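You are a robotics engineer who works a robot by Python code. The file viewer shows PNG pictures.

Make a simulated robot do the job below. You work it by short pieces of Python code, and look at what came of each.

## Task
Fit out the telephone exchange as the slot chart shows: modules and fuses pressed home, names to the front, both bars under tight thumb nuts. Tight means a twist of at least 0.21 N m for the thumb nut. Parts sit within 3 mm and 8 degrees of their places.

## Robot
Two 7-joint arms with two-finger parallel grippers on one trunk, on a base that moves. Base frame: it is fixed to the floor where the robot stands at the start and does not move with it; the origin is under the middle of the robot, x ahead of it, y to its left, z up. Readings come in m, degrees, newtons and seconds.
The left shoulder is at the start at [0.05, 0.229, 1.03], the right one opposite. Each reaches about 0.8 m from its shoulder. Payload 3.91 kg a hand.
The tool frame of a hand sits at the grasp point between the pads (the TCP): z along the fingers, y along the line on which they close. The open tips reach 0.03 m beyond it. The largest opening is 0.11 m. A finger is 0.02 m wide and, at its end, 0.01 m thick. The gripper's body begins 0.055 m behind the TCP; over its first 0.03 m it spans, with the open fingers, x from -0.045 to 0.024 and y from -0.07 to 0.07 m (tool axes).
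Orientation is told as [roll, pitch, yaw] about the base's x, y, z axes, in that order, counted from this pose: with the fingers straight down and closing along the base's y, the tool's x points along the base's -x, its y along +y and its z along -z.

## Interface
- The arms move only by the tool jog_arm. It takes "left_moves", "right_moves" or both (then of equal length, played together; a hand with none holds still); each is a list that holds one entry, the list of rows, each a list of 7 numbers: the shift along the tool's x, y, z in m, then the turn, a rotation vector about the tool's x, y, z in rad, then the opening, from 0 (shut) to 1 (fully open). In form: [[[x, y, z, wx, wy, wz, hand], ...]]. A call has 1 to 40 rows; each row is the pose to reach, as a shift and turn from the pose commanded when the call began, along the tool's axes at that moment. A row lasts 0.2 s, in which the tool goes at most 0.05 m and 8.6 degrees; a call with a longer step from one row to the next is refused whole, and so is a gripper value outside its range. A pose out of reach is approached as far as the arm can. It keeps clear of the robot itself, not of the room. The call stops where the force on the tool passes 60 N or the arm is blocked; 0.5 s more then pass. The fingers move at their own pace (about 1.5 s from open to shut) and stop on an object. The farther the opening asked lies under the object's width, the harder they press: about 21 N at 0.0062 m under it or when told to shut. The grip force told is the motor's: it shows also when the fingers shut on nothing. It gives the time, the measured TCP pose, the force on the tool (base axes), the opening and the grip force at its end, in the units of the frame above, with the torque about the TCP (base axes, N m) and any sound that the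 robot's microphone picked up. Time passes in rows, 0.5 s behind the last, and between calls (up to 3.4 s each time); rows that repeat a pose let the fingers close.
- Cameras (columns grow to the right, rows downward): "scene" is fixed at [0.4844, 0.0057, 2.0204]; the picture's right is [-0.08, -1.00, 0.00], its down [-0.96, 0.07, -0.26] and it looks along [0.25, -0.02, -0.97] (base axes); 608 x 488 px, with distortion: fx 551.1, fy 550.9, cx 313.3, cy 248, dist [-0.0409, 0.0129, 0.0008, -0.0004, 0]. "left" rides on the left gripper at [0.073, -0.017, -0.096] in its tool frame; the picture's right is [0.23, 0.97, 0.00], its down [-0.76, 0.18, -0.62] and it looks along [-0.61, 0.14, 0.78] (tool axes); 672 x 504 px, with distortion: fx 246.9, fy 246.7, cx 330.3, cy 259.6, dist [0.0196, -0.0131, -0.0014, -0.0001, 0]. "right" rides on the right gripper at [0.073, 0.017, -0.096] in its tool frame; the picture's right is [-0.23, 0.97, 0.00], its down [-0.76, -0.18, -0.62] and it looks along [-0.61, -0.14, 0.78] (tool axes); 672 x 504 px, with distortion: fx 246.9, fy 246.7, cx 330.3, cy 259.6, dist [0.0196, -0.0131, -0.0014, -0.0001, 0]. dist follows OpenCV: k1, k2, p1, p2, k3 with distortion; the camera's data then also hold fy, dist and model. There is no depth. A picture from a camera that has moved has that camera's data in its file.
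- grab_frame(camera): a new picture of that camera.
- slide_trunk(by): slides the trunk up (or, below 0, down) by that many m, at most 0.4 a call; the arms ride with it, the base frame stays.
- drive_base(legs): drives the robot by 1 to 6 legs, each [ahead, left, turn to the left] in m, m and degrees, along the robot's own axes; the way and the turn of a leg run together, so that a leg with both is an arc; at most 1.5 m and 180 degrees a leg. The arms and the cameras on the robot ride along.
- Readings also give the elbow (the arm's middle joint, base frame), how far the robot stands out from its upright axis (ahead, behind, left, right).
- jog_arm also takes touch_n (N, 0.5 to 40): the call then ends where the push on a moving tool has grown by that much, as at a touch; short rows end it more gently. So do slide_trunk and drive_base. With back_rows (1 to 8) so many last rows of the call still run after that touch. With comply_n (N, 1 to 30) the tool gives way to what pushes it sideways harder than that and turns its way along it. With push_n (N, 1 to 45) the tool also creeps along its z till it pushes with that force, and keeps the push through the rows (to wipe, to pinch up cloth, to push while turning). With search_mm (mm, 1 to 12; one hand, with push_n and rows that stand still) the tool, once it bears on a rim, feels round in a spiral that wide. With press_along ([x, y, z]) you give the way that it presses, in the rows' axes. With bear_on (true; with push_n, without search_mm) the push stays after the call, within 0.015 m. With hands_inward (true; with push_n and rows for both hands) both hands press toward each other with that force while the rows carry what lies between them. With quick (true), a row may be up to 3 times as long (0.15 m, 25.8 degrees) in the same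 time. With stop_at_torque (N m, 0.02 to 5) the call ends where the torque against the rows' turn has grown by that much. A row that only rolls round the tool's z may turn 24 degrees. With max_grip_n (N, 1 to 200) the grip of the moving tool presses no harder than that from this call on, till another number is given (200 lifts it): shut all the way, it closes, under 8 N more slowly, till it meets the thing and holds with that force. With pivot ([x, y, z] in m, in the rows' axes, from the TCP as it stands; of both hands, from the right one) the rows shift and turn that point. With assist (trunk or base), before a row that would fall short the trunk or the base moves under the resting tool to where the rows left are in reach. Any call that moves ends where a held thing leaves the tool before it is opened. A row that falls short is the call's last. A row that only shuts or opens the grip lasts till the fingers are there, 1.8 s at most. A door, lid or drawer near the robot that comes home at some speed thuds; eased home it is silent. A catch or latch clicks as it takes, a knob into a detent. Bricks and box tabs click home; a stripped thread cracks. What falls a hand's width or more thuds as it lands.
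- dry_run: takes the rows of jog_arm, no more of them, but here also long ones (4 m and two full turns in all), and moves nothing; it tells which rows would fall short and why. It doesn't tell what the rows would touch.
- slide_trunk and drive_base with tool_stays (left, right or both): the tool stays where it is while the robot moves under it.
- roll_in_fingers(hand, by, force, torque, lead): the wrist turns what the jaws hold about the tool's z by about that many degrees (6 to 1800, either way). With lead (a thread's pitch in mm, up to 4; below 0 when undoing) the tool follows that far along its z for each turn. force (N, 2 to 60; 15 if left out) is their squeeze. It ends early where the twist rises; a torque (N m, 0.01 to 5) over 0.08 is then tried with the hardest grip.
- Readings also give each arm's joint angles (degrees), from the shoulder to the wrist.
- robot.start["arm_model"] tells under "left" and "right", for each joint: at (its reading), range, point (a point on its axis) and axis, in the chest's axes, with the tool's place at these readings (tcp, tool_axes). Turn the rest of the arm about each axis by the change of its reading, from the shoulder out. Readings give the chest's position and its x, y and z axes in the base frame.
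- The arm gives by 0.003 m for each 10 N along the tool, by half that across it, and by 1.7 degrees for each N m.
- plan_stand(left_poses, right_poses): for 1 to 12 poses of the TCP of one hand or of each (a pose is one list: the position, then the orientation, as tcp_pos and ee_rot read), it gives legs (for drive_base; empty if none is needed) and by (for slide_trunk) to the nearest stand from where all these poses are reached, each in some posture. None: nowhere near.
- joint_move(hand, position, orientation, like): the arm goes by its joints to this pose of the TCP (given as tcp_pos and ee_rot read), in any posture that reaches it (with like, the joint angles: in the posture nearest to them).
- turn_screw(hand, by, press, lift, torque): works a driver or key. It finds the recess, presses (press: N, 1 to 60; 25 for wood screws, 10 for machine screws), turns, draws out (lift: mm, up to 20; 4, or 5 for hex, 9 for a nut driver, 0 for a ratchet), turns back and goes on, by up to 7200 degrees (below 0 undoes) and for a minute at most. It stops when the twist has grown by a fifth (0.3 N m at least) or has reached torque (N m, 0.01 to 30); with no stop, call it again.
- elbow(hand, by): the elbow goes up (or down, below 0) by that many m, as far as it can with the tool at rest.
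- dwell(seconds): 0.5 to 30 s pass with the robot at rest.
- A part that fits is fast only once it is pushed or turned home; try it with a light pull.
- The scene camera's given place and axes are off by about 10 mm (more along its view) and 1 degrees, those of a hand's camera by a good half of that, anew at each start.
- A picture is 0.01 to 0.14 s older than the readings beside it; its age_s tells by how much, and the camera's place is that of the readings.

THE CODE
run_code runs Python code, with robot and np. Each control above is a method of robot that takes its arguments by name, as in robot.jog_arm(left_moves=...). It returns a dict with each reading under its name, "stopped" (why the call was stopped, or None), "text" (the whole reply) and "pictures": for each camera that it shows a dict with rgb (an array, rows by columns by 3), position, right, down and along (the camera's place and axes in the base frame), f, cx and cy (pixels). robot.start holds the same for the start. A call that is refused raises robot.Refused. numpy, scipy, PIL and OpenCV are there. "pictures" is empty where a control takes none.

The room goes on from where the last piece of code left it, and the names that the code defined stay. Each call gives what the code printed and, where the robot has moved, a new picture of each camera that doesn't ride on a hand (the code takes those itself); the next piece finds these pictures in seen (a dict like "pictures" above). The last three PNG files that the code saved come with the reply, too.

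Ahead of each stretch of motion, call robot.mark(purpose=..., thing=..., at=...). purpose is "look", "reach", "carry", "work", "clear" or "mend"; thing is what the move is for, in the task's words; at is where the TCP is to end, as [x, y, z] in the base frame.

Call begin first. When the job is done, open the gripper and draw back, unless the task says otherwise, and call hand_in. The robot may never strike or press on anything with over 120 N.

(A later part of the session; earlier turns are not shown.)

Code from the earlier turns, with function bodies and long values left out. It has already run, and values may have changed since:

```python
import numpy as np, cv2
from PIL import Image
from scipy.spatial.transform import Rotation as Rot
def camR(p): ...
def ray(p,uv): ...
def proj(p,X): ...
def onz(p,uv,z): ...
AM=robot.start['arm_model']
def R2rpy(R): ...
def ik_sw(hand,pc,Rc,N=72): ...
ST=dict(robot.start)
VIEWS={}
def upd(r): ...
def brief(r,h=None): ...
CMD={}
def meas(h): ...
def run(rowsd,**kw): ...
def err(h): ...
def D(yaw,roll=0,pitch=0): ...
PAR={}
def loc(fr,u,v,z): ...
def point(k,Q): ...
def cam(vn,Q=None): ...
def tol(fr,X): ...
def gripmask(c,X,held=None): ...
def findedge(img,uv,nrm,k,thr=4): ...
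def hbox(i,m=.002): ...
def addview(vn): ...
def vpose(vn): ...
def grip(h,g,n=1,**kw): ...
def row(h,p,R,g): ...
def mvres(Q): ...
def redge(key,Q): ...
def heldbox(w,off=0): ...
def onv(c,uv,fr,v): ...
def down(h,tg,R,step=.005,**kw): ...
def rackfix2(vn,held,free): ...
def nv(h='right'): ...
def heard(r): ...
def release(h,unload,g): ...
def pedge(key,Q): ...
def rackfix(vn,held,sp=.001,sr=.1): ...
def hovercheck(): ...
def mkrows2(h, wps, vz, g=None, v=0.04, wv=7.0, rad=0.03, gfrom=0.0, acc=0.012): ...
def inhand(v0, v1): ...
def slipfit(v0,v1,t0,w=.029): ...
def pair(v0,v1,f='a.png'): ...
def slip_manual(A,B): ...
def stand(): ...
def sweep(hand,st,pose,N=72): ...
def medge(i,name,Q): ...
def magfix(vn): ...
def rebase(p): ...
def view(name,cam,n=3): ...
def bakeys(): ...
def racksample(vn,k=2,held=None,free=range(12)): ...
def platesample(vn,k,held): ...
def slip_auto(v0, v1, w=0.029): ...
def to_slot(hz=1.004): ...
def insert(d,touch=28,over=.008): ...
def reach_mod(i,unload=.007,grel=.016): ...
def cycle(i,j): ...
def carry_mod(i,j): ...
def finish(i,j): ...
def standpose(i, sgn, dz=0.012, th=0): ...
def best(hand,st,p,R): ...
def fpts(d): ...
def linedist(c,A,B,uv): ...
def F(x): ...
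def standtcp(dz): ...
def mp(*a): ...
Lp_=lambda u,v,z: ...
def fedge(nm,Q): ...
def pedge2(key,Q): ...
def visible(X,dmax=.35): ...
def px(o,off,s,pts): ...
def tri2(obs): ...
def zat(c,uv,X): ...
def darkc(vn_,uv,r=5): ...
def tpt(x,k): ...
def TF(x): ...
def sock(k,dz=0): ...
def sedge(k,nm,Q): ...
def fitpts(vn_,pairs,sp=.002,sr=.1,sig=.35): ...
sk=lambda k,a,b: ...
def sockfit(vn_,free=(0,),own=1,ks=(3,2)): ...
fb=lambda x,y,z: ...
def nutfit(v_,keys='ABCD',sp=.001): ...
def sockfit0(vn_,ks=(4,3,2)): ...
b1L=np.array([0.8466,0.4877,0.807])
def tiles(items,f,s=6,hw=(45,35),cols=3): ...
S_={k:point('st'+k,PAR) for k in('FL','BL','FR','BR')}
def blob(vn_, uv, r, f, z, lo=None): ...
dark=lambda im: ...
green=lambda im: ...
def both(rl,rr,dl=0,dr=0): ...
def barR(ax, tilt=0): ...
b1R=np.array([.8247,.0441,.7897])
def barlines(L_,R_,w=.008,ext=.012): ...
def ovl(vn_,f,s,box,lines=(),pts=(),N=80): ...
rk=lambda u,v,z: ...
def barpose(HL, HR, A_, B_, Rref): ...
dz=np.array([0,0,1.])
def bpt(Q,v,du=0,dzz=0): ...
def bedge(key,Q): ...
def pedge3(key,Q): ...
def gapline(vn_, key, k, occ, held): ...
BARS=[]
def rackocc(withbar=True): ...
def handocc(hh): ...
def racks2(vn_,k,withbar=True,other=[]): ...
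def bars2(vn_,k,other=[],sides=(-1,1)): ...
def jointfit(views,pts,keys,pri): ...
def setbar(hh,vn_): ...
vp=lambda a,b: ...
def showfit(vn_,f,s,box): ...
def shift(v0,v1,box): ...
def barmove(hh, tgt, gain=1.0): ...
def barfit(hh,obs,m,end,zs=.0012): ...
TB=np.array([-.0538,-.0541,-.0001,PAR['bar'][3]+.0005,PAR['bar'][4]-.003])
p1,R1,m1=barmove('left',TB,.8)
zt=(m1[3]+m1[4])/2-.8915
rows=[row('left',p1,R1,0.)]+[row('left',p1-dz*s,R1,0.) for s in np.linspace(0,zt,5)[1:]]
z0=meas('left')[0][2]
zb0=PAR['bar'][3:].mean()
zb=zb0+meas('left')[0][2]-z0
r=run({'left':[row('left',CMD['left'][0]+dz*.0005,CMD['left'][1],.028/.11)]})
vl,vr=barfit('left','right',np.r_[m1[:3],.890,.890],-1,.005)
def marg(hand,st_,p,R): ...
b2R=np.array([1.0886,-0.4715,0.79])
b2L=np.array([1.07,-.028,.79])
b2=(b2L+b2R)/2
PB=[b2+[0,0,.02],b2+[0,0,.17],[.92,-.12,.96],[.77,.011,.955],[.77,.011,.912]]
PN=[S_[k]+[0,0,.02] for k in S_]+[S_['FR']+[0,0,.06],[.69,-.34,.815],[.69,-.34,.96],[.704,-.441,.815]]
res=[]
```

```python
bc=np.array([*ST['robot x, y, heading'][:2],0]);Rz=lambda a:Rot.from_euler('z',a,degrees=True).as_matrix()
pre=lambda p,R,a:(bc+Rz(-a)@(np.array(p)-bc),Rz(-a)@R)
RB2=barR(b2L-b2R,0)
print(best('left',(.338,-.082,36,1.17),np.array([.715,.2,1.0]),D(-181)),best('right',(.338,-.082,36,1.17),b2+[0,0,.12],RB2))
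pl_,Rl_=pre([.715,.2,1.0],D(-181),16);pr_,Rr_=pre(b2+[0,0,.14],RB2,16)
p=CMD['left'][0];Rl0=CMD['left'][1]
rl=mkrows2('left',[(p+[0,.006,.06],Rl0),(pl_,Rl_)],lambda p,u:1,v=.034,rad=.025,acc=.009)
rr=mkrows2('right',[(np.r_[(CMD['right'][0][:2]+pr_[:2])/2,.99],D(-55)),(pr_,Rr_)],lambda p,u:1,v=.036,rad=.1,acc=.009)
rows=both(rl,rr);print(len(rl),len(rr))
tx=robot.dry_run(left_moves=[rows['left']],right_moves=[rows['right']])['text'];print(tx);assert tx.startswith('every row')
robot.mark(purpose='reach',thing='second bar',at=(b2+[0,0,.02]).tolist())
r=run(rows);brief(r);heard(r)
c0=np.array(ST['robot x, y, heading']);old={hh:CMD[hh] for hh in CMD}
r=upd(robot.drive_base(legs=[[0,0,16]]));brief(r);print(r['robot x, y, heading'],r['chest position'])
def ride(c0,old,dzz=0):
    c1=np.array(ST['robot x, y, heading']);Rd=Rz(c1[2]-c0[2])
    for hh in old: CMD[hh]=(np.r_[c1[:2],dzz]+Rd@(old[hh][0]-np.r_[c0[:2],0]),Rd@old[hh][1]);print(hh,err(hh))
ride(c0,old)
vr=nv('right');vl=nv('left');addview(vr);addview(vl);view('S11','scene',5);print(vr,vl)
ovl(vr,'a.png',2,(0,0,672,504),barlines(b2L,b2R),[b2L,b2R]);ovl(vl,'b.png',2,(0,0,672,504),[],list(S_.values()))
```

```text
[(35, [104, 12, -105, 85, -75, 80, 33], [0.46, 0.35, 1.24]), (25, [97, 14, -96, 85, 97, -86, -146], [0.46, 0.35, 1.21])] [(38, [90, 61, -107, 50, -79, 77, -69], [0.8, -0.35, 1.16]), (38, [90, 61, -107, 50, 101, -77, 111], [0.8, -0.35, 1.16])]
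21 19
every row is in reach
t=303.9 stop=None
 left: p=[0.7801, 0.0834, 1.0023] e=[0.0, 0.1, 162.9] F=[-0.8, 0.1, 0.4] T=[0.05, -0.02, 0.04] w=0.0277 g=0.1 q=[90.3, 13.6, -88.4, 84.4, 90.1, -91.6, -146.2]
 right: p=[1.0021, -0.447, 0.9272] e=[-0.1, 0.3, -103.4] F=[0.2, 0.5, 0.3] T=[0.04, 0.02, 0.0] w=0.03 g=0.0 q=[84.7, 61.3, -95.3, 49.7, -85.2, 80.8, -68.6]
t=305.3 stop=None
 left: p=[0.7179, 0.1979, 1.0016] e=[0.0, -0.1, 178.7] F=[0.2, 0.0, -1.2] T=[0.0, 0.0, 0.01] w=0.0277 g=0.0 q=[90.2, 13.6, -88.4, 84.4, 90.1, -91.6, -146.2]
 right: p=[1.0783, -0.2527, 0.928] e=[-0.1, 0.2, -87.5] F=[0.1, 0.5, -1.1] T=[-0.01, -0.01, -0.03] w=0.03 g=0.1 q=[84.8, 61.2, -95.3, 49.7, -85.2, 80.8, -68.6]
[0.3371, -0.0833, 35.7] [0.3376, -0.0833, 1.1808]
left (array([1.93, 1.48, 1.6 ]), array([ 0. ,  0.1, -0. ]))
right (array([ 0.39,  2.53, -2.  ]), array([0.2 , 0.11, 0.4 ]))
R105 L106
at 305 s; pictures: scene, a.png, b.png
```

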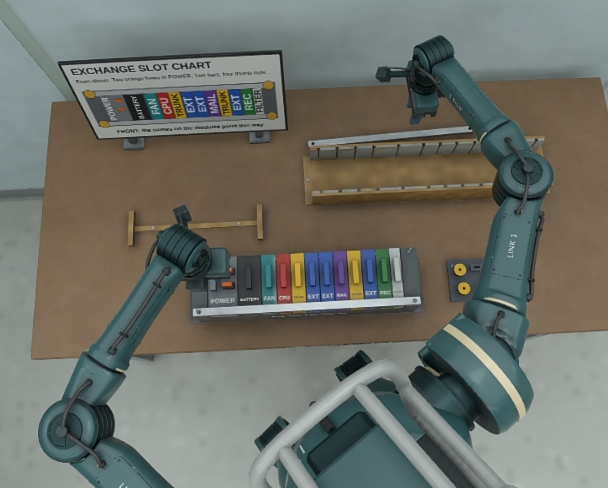

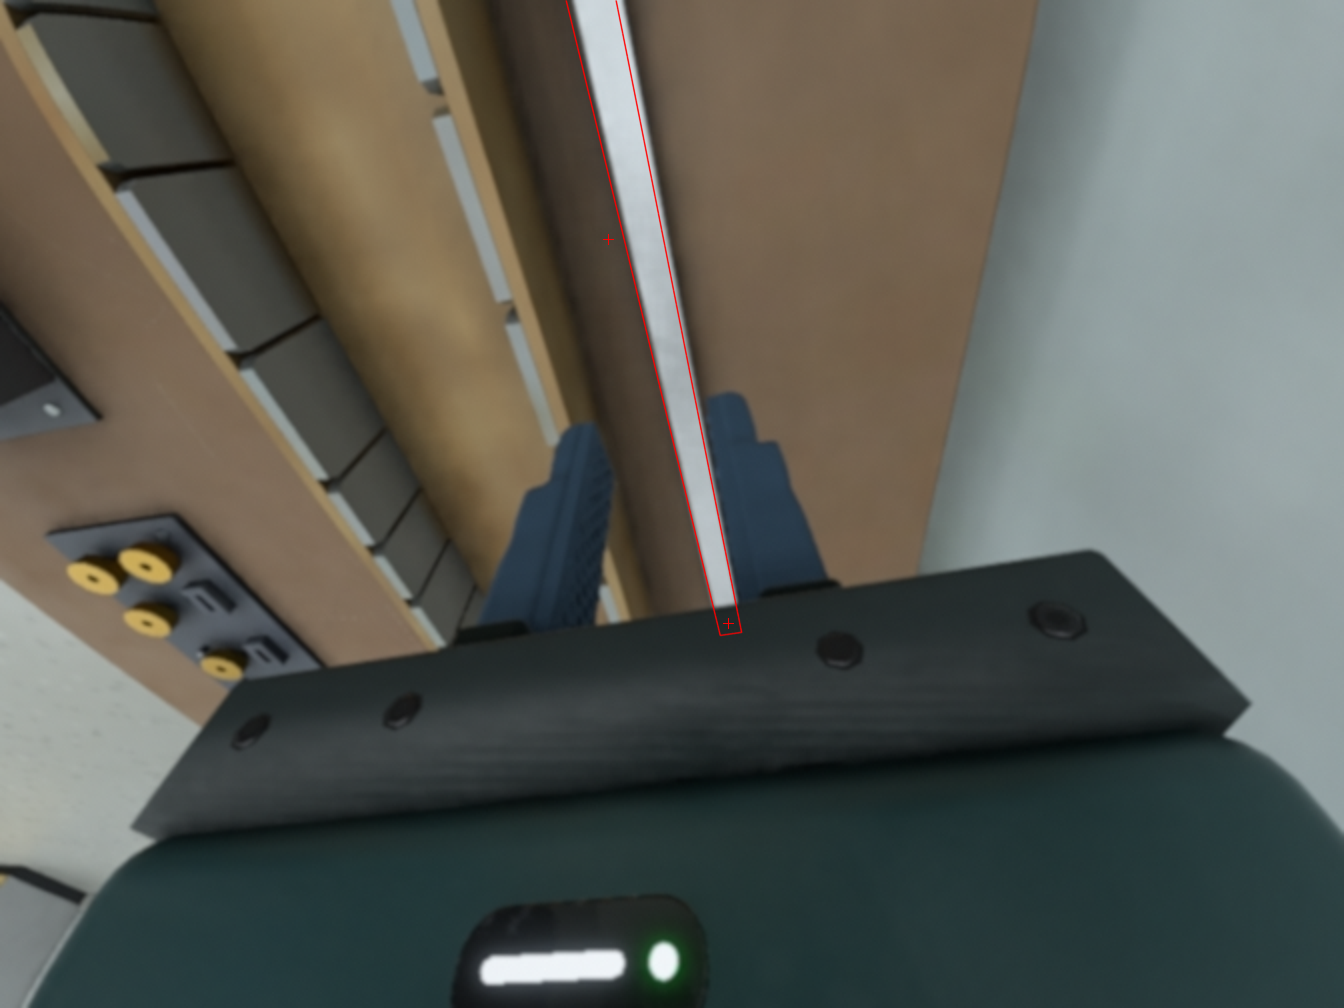

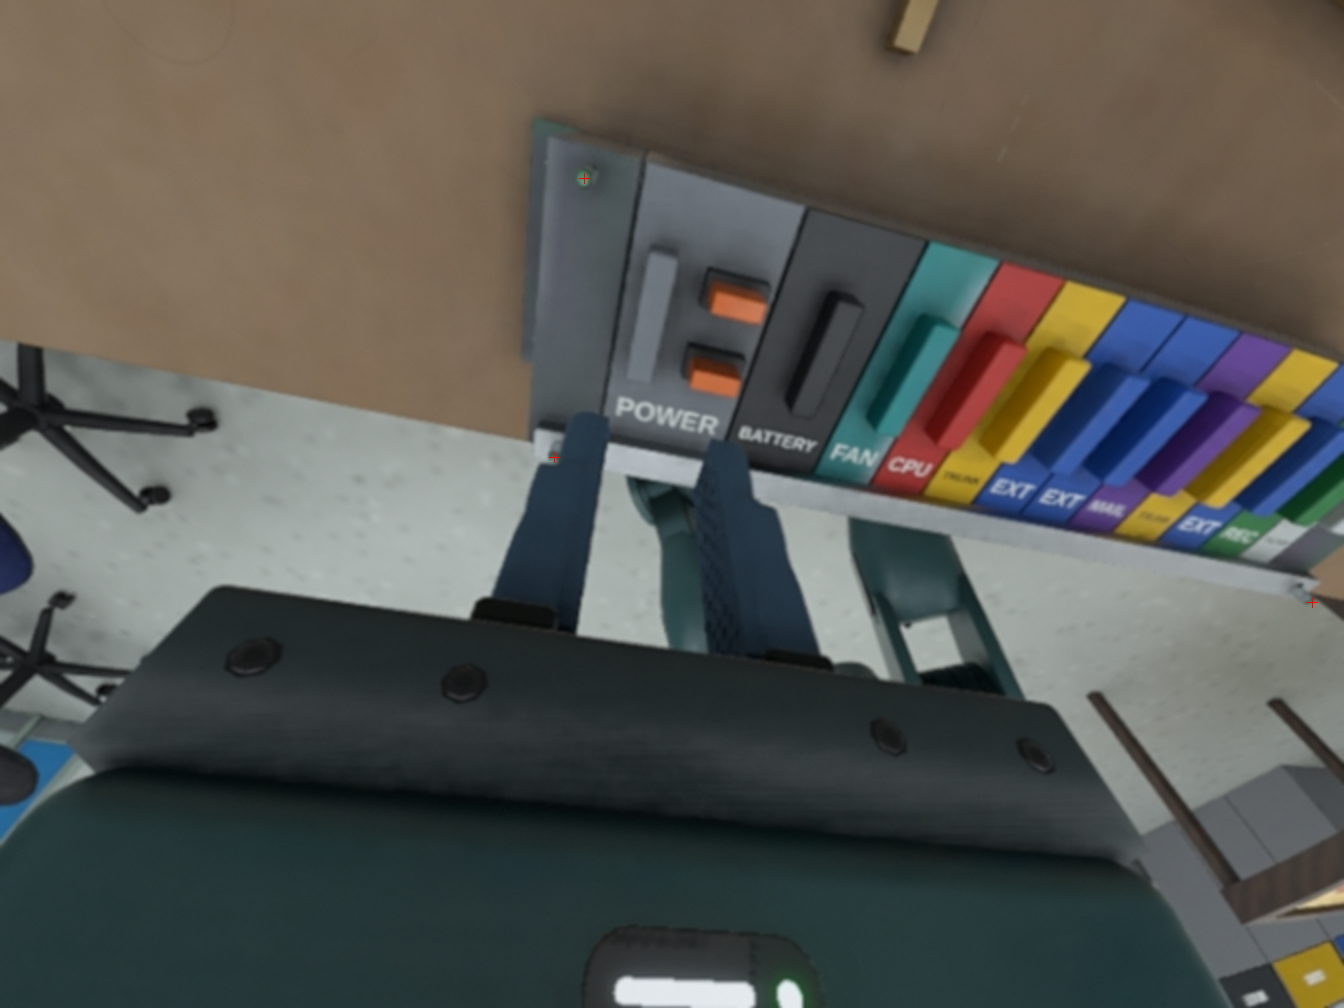

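```python
for v_ in('S7','S10','R89','R81','R72','R73'):
    for nm,X in(('L',b2L),('R',b2R)):
        c=cam(v_);uv=proj(c,X)[0];Xc=(X-c['position'])@camR(c)
        if Xc[2]>0 and 5<uv[0]<665 and 5<uv[1]<480 and np.hypot(*Xc[:2])/Xc[2]<1.7 and not(v_[:2]=='R7' and nm=='L') and not(v_[:2]=='R8' and nm=='R'):
            o=blob(v_,uv,.008,dark,.79);print(v_,nm,np.round(o[0],4),round(o[1]*1000,1))
for nm,X in(('b1L',b1L),('b1R',b1R)): print(nm,blob('S7',proj(cam('S7'),X)[0],.008,dark,X[2])[0]-X)
def edgepts(vn_,A_,B_,n=14,k=6):
    c=cam(vn_);X=np.linspace(A_,B_,n);uv=proj(c,X);d=proj(c,X+(B_-A_)*.01)-uv;d/=np.linalg.norm(d,axis=1)[:,None];nr=np.c_[-d[:,1],d[:,0]]
    ok=(uv[:,0]>9)&(uv[:,0]<662)&(uv[:,1]>9)&(uv[:,1]<495)&~gripmask(c,X,None)
    off=findedge(c['rgb'].astype(float),uv[ok],nr[ok],k,4);g=~np.isnan(off);return (uv[ok]+off[:,None]*nr[ok])[g]
ax=(b2L-b2R)/np.linalg.norm(b2L-b2R);nx=np.cross(ax,dz)
for sg in(1,-1):
    E=onz(cam(vr),edgepts(vr,b2+ax*.08+nx*.008*sg,b2-ax*.14+nx*.008*sg),.79);print(sg,np.round((E-b2)@nx*1000,1),np.round((E-b2)@ax*1000))
tiles([(vl,S_['BL']),(vl,S_['FL']),(vl,S_['FR']),('S11',S_['FL']),('S11',S_['FR']),(vl,loc(PAR['rack'],-.05,.09,.885))],'a.png',s=12,hw=(26,26),cols=3)
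```

```text
S7 L [ 1.0726 -0.0282  0.79  ] 7.0
S7 R [ 1.0881 -0.4715  0.79  ] 7.3
S10 L [ 1.0726 -0.0282  0.79  ] 7.0
S10 R [ 1.0881 -0.4715  0.79  ] 7.2
R89 L [ 1.0637 -0.0289  0.79  ] 9.4
R81 L [ 1.0676 -0.0286  0.79  ] 9.6
R72 R [ 1.0879 -0.4717  0.79  ] 7.0
R73 R [ 1.0893 -0.474   0.79  ] 7.2
b1L [ 0.0007 -0.0005  0.    ]
b1R [-0.0008  0.0006 -0.    ]
1 [10.2 10.1  9.9  9.9  9.9  9.8  9.6  9.5  9.5] [ 80.  63.  46.  29.  12.  -5. -22. -38. -55.]
-1 [-6.  -6.1 -6.2 -6.3 -6.5 -6.5 -6.7 -6.8 -6.9 -7.  -7.1 -7.3 -7.4] [  80.   63.   46.   29.   12.   -5.  -22.  -38.  -55.  -72.  -89. -106. -123.]
L106 (265, 62, 317, 114)
L106 (250, 202, 302, 254)
L106 (629, 274, 681, 326)
S11 (170, 284, 222, 336)
S11 (388, 273, 440, 325)
L106 (381, 215, 433, 267)
at 305 s; pictures: a.png
```

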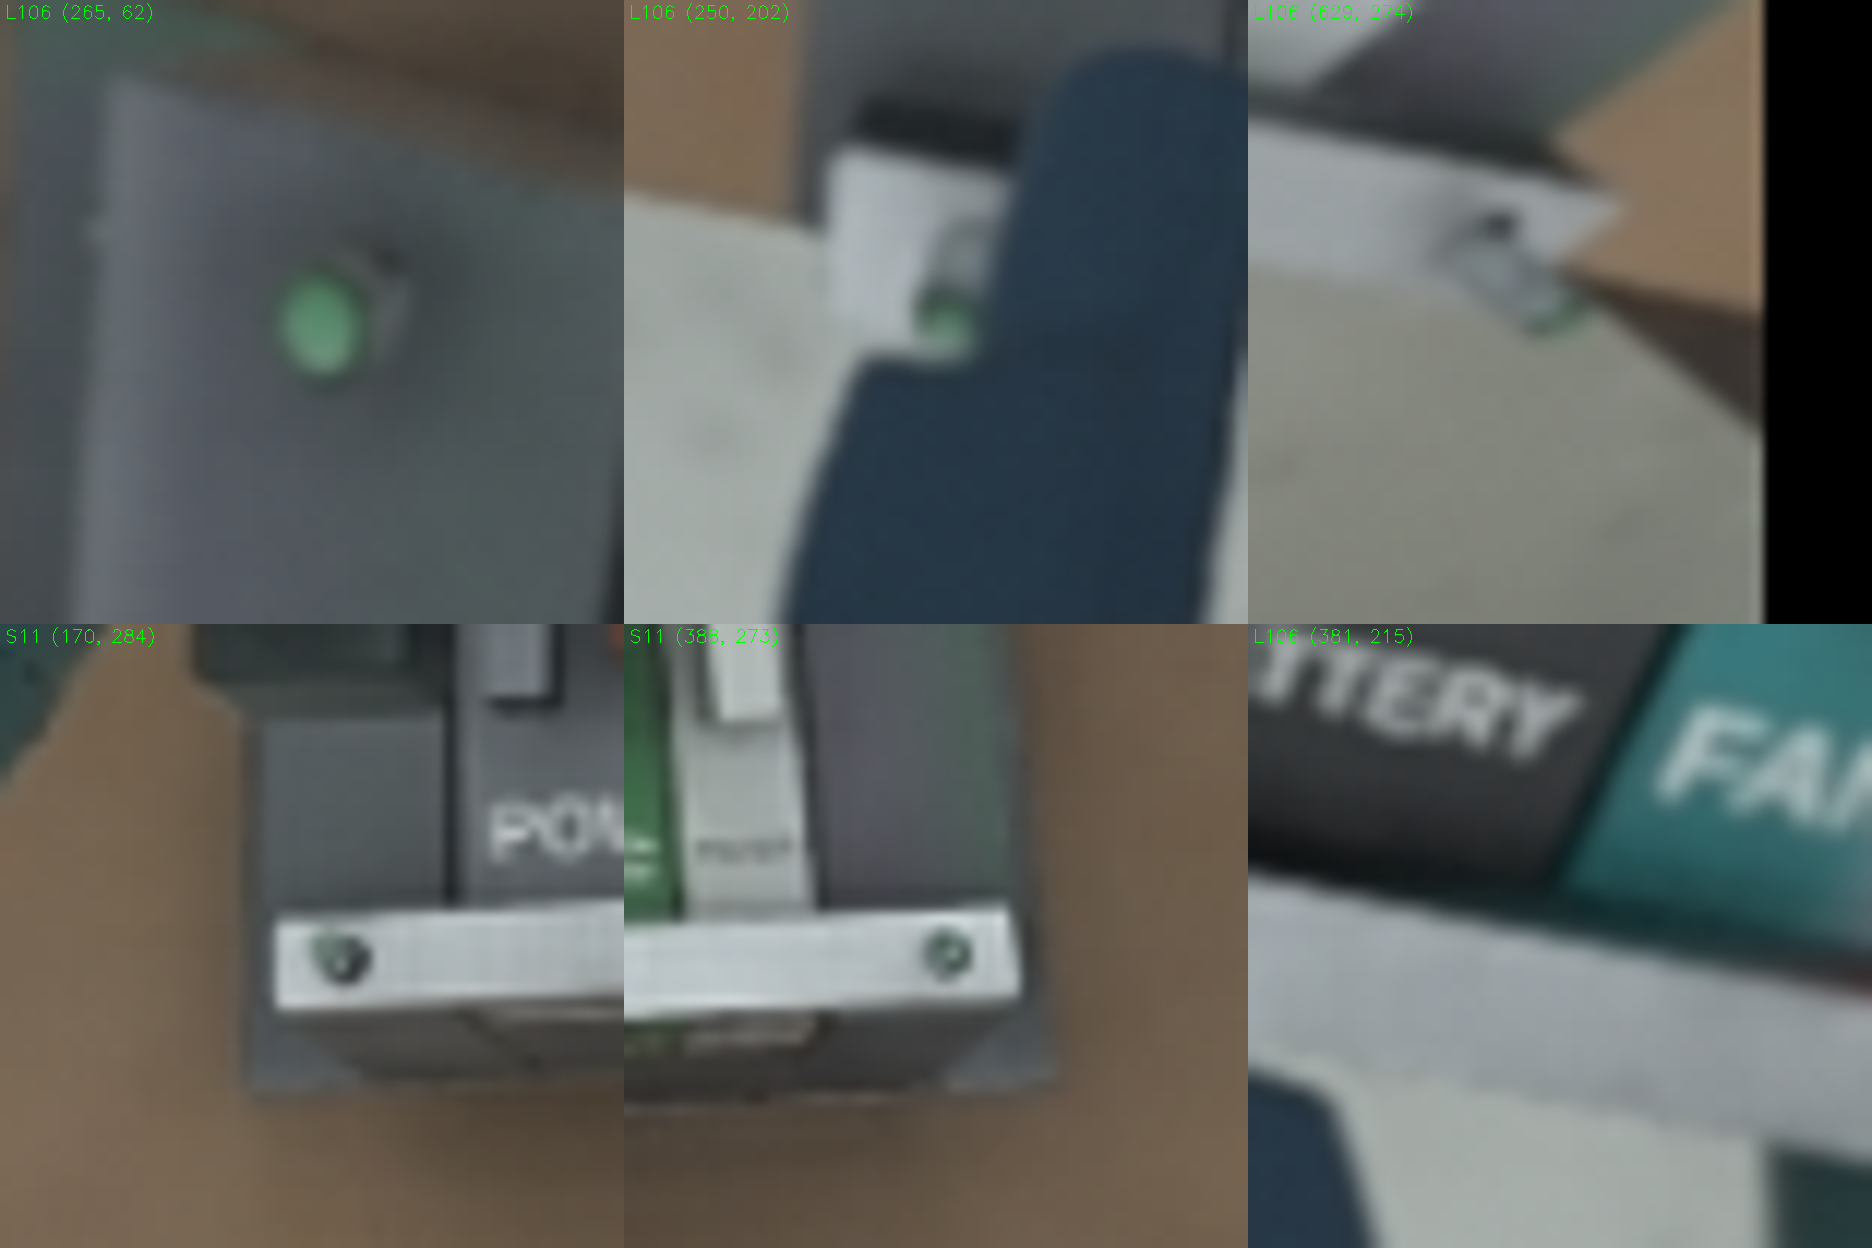

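```python
b2L=np.array([1.0728,-.0282,.79]);b2R=np.array([1.0883,-.4716,.79]);b2=(b2L+b2R)/2
RB2=barR(b2L-b2R,0);RB2c=Rz(-.25)@RB2
tg=np.r_[b2[:2]+[-.0003,-.001],.8125]
rows=mkrows2('right',[(tg+[0,0,.07],RB2c),(tg+[0,0,.012],RB2c)],lambda p,u:1,v=.025,rad=.03,acc=.008)
r=run({'right':rows});brief(r,'right');print(err('right'))
r=down('right',tg,RB2c,step=.004,touch_n=3)
vr=nv('right');addview(vr)
t,R=vpose(vr);ovl(vr,'a.png',4,(200,0,500,330),barlines(b2L,b2R),[t+R@[sx*.0096,sy*.015,.0294] for sx in(1,-1) for sy in(1,-1)])
ax=(b2L-b2R)/np.linalg.norm(b2L-b2R);nx=np.cross(ax,dz)
for sg in(1,-1):
    E=onz(cam(vr),edgepts(vr,b2+ax*.075+nx*.008*sg,b2+ax*.01+nx*.008*sg,8),.79);print(sg,np.round((E-b2)@nx*1000,1),np.round((E-b2)@ax*1000))
```

```text
t=307.2 stop=None
 right: p=[1.08, -0.2475, 0.8212] e=[-0.1, 0.2, -88.0] F=[0.1, 1.1, -0.1] T=[0.03, 0.0, -0.02] w=0.03 g=0.1 q=[71.0, 52.0, -93.8, 34.7, -80.6, 69.7, -74.9]
(array([-0.25,  3.4 , -3.3 ]), array([0.2 , 0.11, 0.25]))
t=308.5 stop=None
 right: p=[1.079, -0.2478, 0.8108] e=[-0.1, 0.2, -88.0] F=[-0.5, -0.4, 1.1] T=[0.01, -0.02, -0.01] w=0.03 g=0.0 q=[69.6, 50.6, -93.5, 32.5, -80.0, 68.9, -76.0]
 meas-cmd [-1.25  3.1  -1.7 ] [0.2  0.11 0.25]
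1 [7.  7.  7.  7.1 7.  7.1 7.1 7. ] [75. 66. 56. 47. 38. 29. 19. 10.]
-1 [-8.7 -8.8 -8.8 -8.8 -8.8 -8.8 -8.8 -8.8] [75. 66. 56. 47. 38. 29. 19. 10.]
at 309 s; pictures: scene, a.png
```

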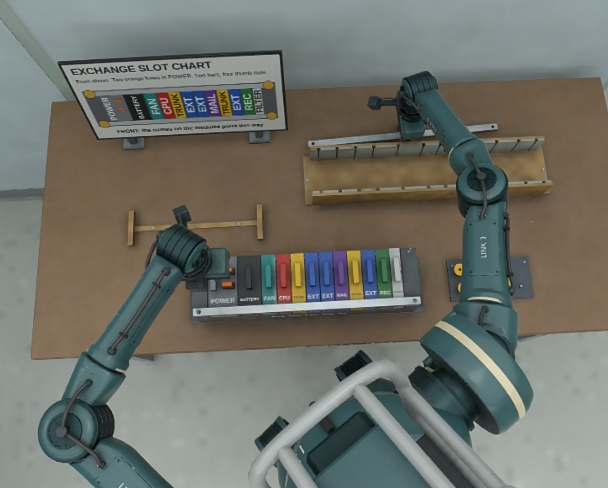

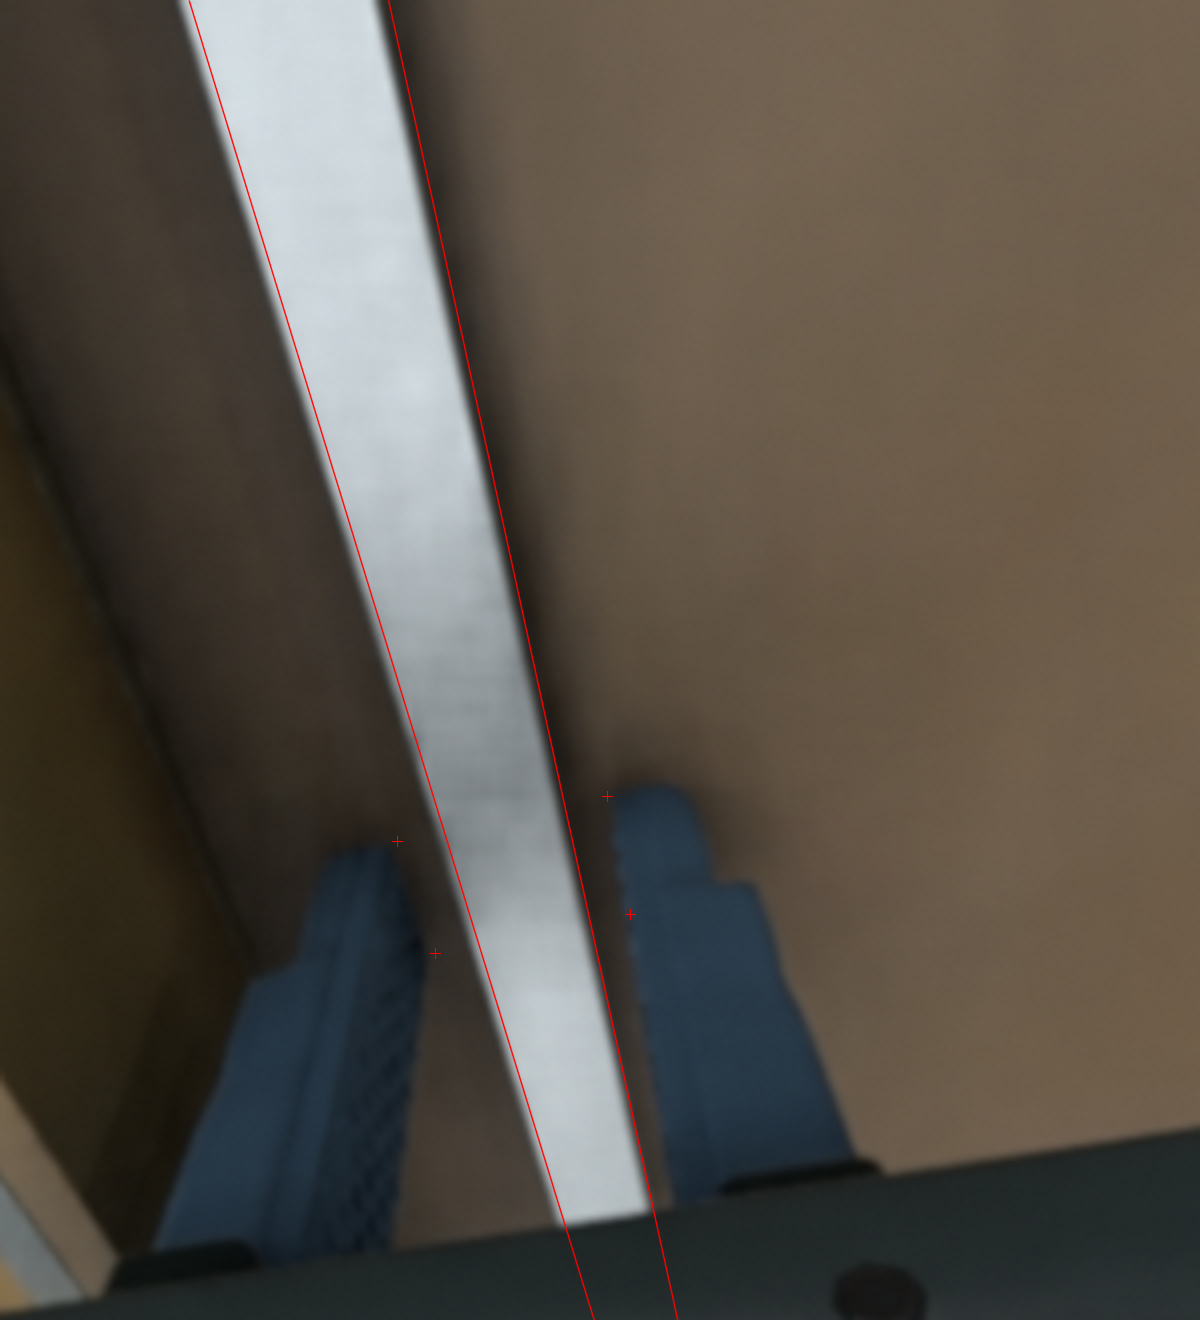

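```python
print(PAR['hd'])
p=CMD['right'][0]+[0.0003,-.002,.0005]
r=run({'right':[row('right',p,RB2c,.024/.11),row('right',p,RB2c,0.)]});brief(r,'right')
vg=nv('right');addview(vg);view('S12','scene',5)
b2L_=blob('S12',proj(cam('S12'),b2L)[0],.008,dark,.79)[0];b2R_=blob('S12',proj(cam('S12'),b2R)[0],.008,dark,.79)[0];print(b2L_,b2R_)
t,R=vpose(vg);HL=R.T@(b2L_-t);HR=R.T@(b2R_-t);print(HL*1000,HR*1000)
def inhandbar(vn_,HL,HR):
    t,R=vpose(vn_);L_,R_=t+R@HL,t+R@HR;ax=(L_-R_)/np.linalg.norm(L_-R_);nx=np.cross(ax,dz);nx/=np.linalg.norm(nx);mid=(L_+R_)/2;c=cam(vn_);nz=np.cross(nx,ax)
    for sg in(1,-1):
        uv=edgepts(vn_,mid+ax*.075+nx*.008*sg,mid+ax*.016+nx*.008*sg,6,4);d=ray(c,uv);E=c['position']+d*(((mid-c['position'])@nz)/(d@nz))[:,None]
        print(sg,np.round((E-mid)@nx*1000,2),np.round((E-mid)@ax*1000))
inhandbar(vg,HL,HR)
robot.mark(purpose='carry',thing='second bar',at=loc(PAR['rack'],.054,0,.912).tolist())
r=down('right',CMD['right'][0]+dz*.022,RB2c,step=.005,touch_n=12)
v1=nv('right');inhandbar(v1,HL,HR);view('S13','scene')
t,R=vpose(v1);ovl('S13','b.png',8,(290,100,520,170),barlines(t+R@HL,t+R@HR),[t+R@HL,t+R@HR])
Image.fromarray(np.hstack([VIEWS[v_]['rgb'][0:330,230:400] for v_ in(vg,v1)])).resize((1360,1320),Image.BICUBIC).save('a.png')
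```

```text
[-0.0117  0.0371  0.0054  0.0164  0.0183]
t=309.4 stop=None
 right: p=[1.0807, -0.2501, 0.8113] e=[-0.1, 0.2, -87.9] F=[0.0, 1.1, 0.4] T=[-0.16, -0.03, 0.03] w=0.0155 g=20.6 q=[69.6, 50.9, -93.4, 32.6, -80.0, 68.8, -76.1]
[ 1.072  -0.0285  0.79  ] [ 1.0873 -0.4719  0.79  ]
[221.7271  -0.5669  22.0751] [-221.9624   -1.5194   20.528 ]
1 [8.64 8.63 8.7  8.7  8.72 8.83] [75. 63. 51. 40. 28. 16.]
-1 [-7.2  -7.17 -7.22 -7.17 -7.23 -7.27] [75. 63. 51. 40. 28. 16.]
t=310.8 stop=None
 right: p=[1.0804, -0.2506, 0.8327] e=[-0.2, 0.1, -88.0] F=[-0.3, -0.1, -2.1] T=[-0.03, -0.01, -0.03] w=0.0155 g=21.2 q=[72.3, 53.7, -93.8, 37.5, -81.5, 70.8, -73.7]
 meas-cmd [-0.15  2.3  -2.3 ] [0.09 0.2  0.25]
1 [8.64 8.63 8.67 8.7  8.67 8.77] [75. 63. 51. 40. 28. 16.]
-1 [-7.21 -7.19 -7.23 -7.2  -7.25 -7.15] [75. 63. 51. 40. 28. 16.]
at 311 s; pictures: scene, b.png, a.png
```

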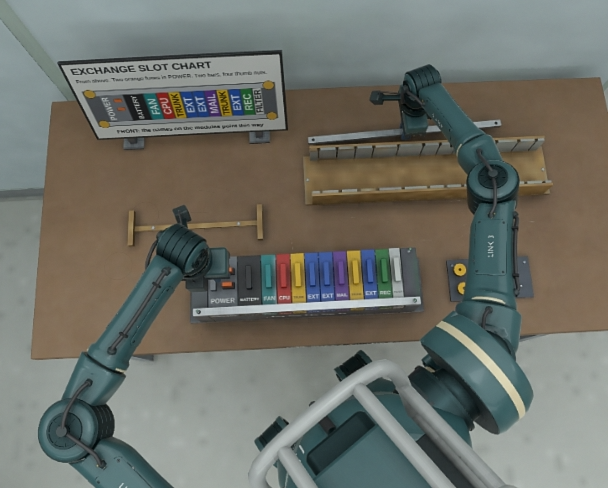

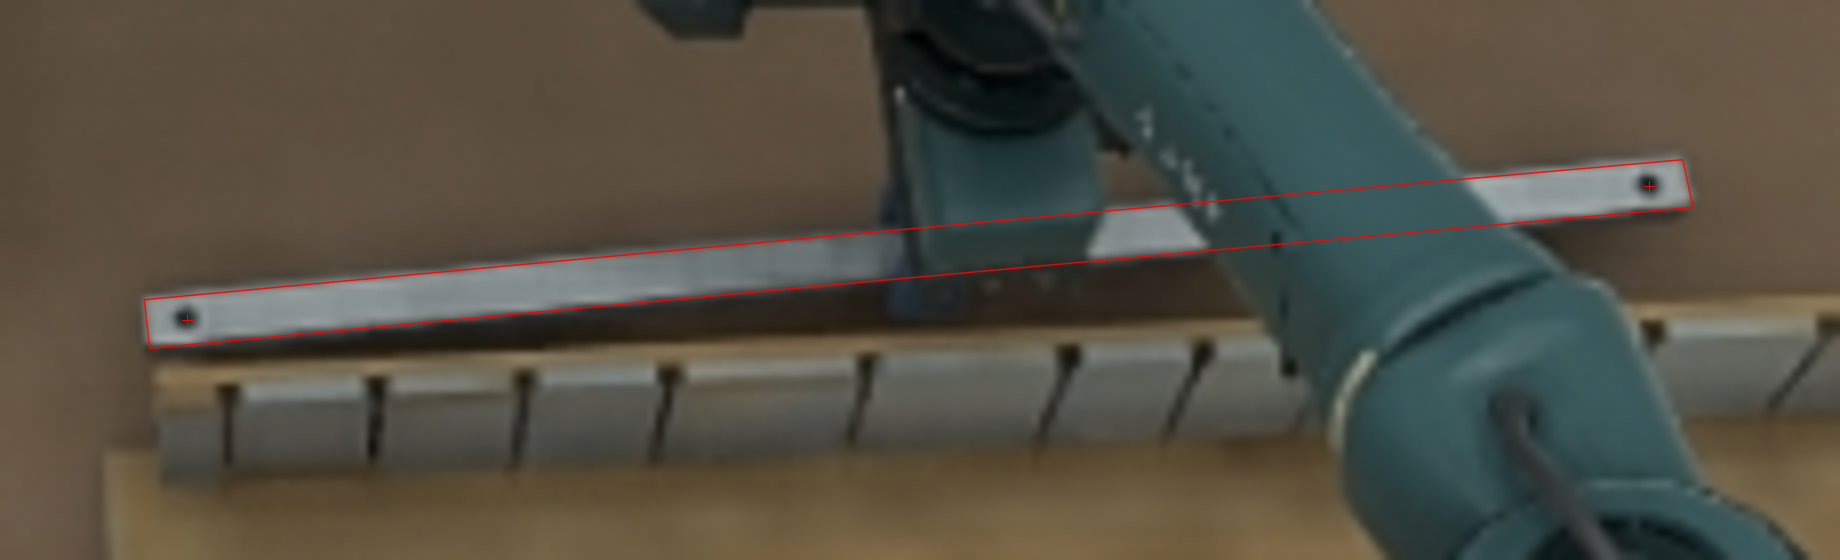

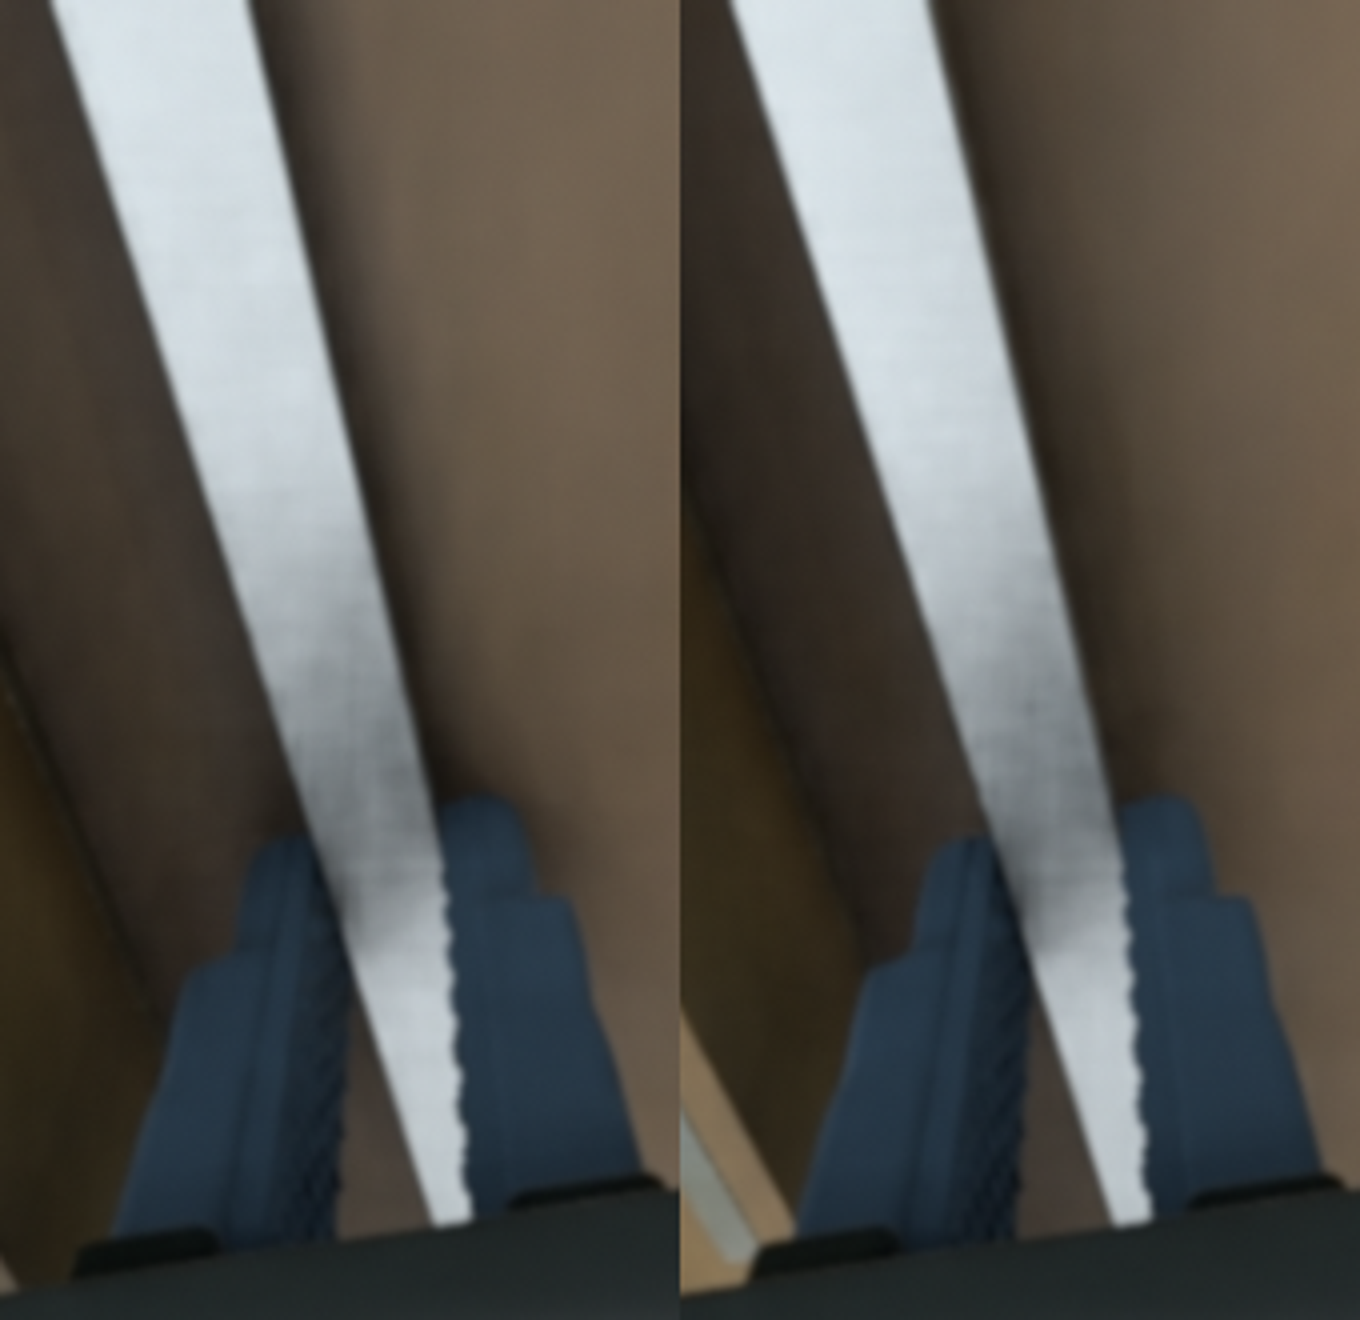

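```python
HL[1]=-.0001;HR[1]=-.0004
pT,RT=barpose(HL,HR,S_['BL']+dz*.018,S_['BR']+dz*.018,RB2);print(pT,R2rpy(RT))
pT=pT+[0,-.001,.001];RT=Rz(-.2)@RT
p0=CMD['right'][0]
wps=[(np.r_[p0[0]-.005,p0[1],.958],RB2c),(np.r_[pT[:2],.958],RT),(pT,RT)]
rows=mkrows2('right',wps,lambda p,u:1,v=.018,rad=[.06,.015],acc=.004)
tx=robot.dry_run(right_moves=[rows])['text'];print(len(rows),tx);assert tx.startswith('every row')
r=run({'right':rows});brief(r);heard(r);print(err('right'))
# stud seen from the waiting left camera before the bar came
for k in(4,3,2):
    racks2('L106',k,False);uvBL=blob('L106',proj(cam('L106'),S_['BL'])[0],.007,green,.902)[2]
    o=jointfit(['L106'],[('L106',lambda Q:point('stBL',Q)+[.0003,-.0003,0],uvBL,.25)],['v_L106'],{'v_L106':vp(.002,.3)})
print(o,np.round(PAR['v_L106']*1000,1),(onz(cam('L106'),uvBL,.902)-S_['BL'])*1000)
LASTV={'left':PAR['v_L106'].copy(),'right':np.zeros(6)}
t,R=meas('right');a=tol(PAR['rack'],t+R@HL)[0];b=tol(PAR['rack'],t+R@HR)[0];m=np.array([a[0],b[0],(a[1]+b[1])/2,a[2],b[2]]);print(m*1000)
vh,vo=barfit('right','left',m,1,.0015)
showfit(vo,'a.png',4,(220,0,672,320));showfit(vh,'b.png',3,(0,0,500,340))
view('S14','scene',5);ovl('S14','c.png',7,(180,220,440,330),barlines(bpt(PAR,.222),bpt(PAR,-.222)),[bpt(PAR,.222),bpt(PAR,-.222)])
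```

```text
[0.7704 0.0111 0.9412] [  0.       0.1998 -90.981 ]
34 every row is in reach
t=317.9 stop=None
 left: p=[0.7182, 0.1996, 1.0027] e=[-0.1, 0.0, 178.9] F=[-0.9, -0.5, -0.2] T=[0.01, 0.02, -0.01] w=0.0277 g=0.1 q=[89.3, 13.6, -87.7, 84.4, 89.2, -92.1, -146.2]
 right: p=[0.7677, 0.0093, 0.9407] e=[-0.2, 0.4, -90.7] F=[-0.6, 0.2, -0.7] T=[0.04, 0.0, 0.03] w=0.0155 g=21.2 q=[85.7, 47.8, -95.1, 115.1, -96.1, 83.3, 14.2]
(array([-2.67, -0.83, -1.48]), array([0.2 , 0.2 , 0.48]))
(np.float64(0.8636141985546834), 98) [ 0.1  0.  -1.  -4.5 -3.7  2.3] [ 0.5324 -0.2672  0.1259]
[ 50.1627  52.3443  -1.8093 920.1738 918.6244]
R110 L111 (np.float64(0.5936194319706922), 181) bar [ 51.45  53.45  -1.04 920.26 918.42] [0.39 0.63 0.48 0.89 1.31] [ 1.2  1.1 -0.3  2.1 -1.4 -0.1] [-0.3 -0.9 -1.3 -3.3 -2.1 -0.7]
Traceback (most recent call last):
  File "code122", line 17, in <module>
    showfit(vo,'a.png',4,(220,0,672,320));showfit(vh,'b.png',3,(0,0,500,340))
                                          ~~~~~~~^^^^^^^^^^^^^^^^^^^^^^^^^^^^
  File "code111", line 74, in showfit
    ovl(vn_,f,s,box,[e[0](PAR) for k,e in EOBS.items() if k[0]==vn_],[bpt(PAR,-.222),bpt(PAR,.222)]+list(S_.values()),N=6)
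    ~~~^^^^^^^^^^^^^^^^^^^^^^^^^^^^^^^^^^^^^^^^^^^^^^^^^^^^^^^^^^^^^^^^^^^^^^^^^^^^^^^^^^^^^^^^^^^^^^^^^^^^^^^^^^^^^^^^^^^
  File "code107", line 12, in ovl
    q=tr(proj(p,X)[0]);cv2.drawMarker(im,tuple(int(round(x)) for x in q),(255,0,0),cv2.MARKER_CROSS,11,1)
                       ~~~~~~~~~~~~~~^^^^^^^^^^^^^^^^^^^^^^^^^^^^^^^^^^^^^^^^^^^^^^^^^^^^^^^^^^^^^^^^^^^^
cv2.error: OpenCV(4.12.0) :-1: error: (-5:Bad argument) in function 'drawMarker'
> Overload resolution failed:
>  - Can't parse 'position'. Sequence item with index 0 has a wrong type
>  - Can't parse 'position'. Sequence item with index 0 has a wrong type
at 318 s; pictures: scene, a.png
```

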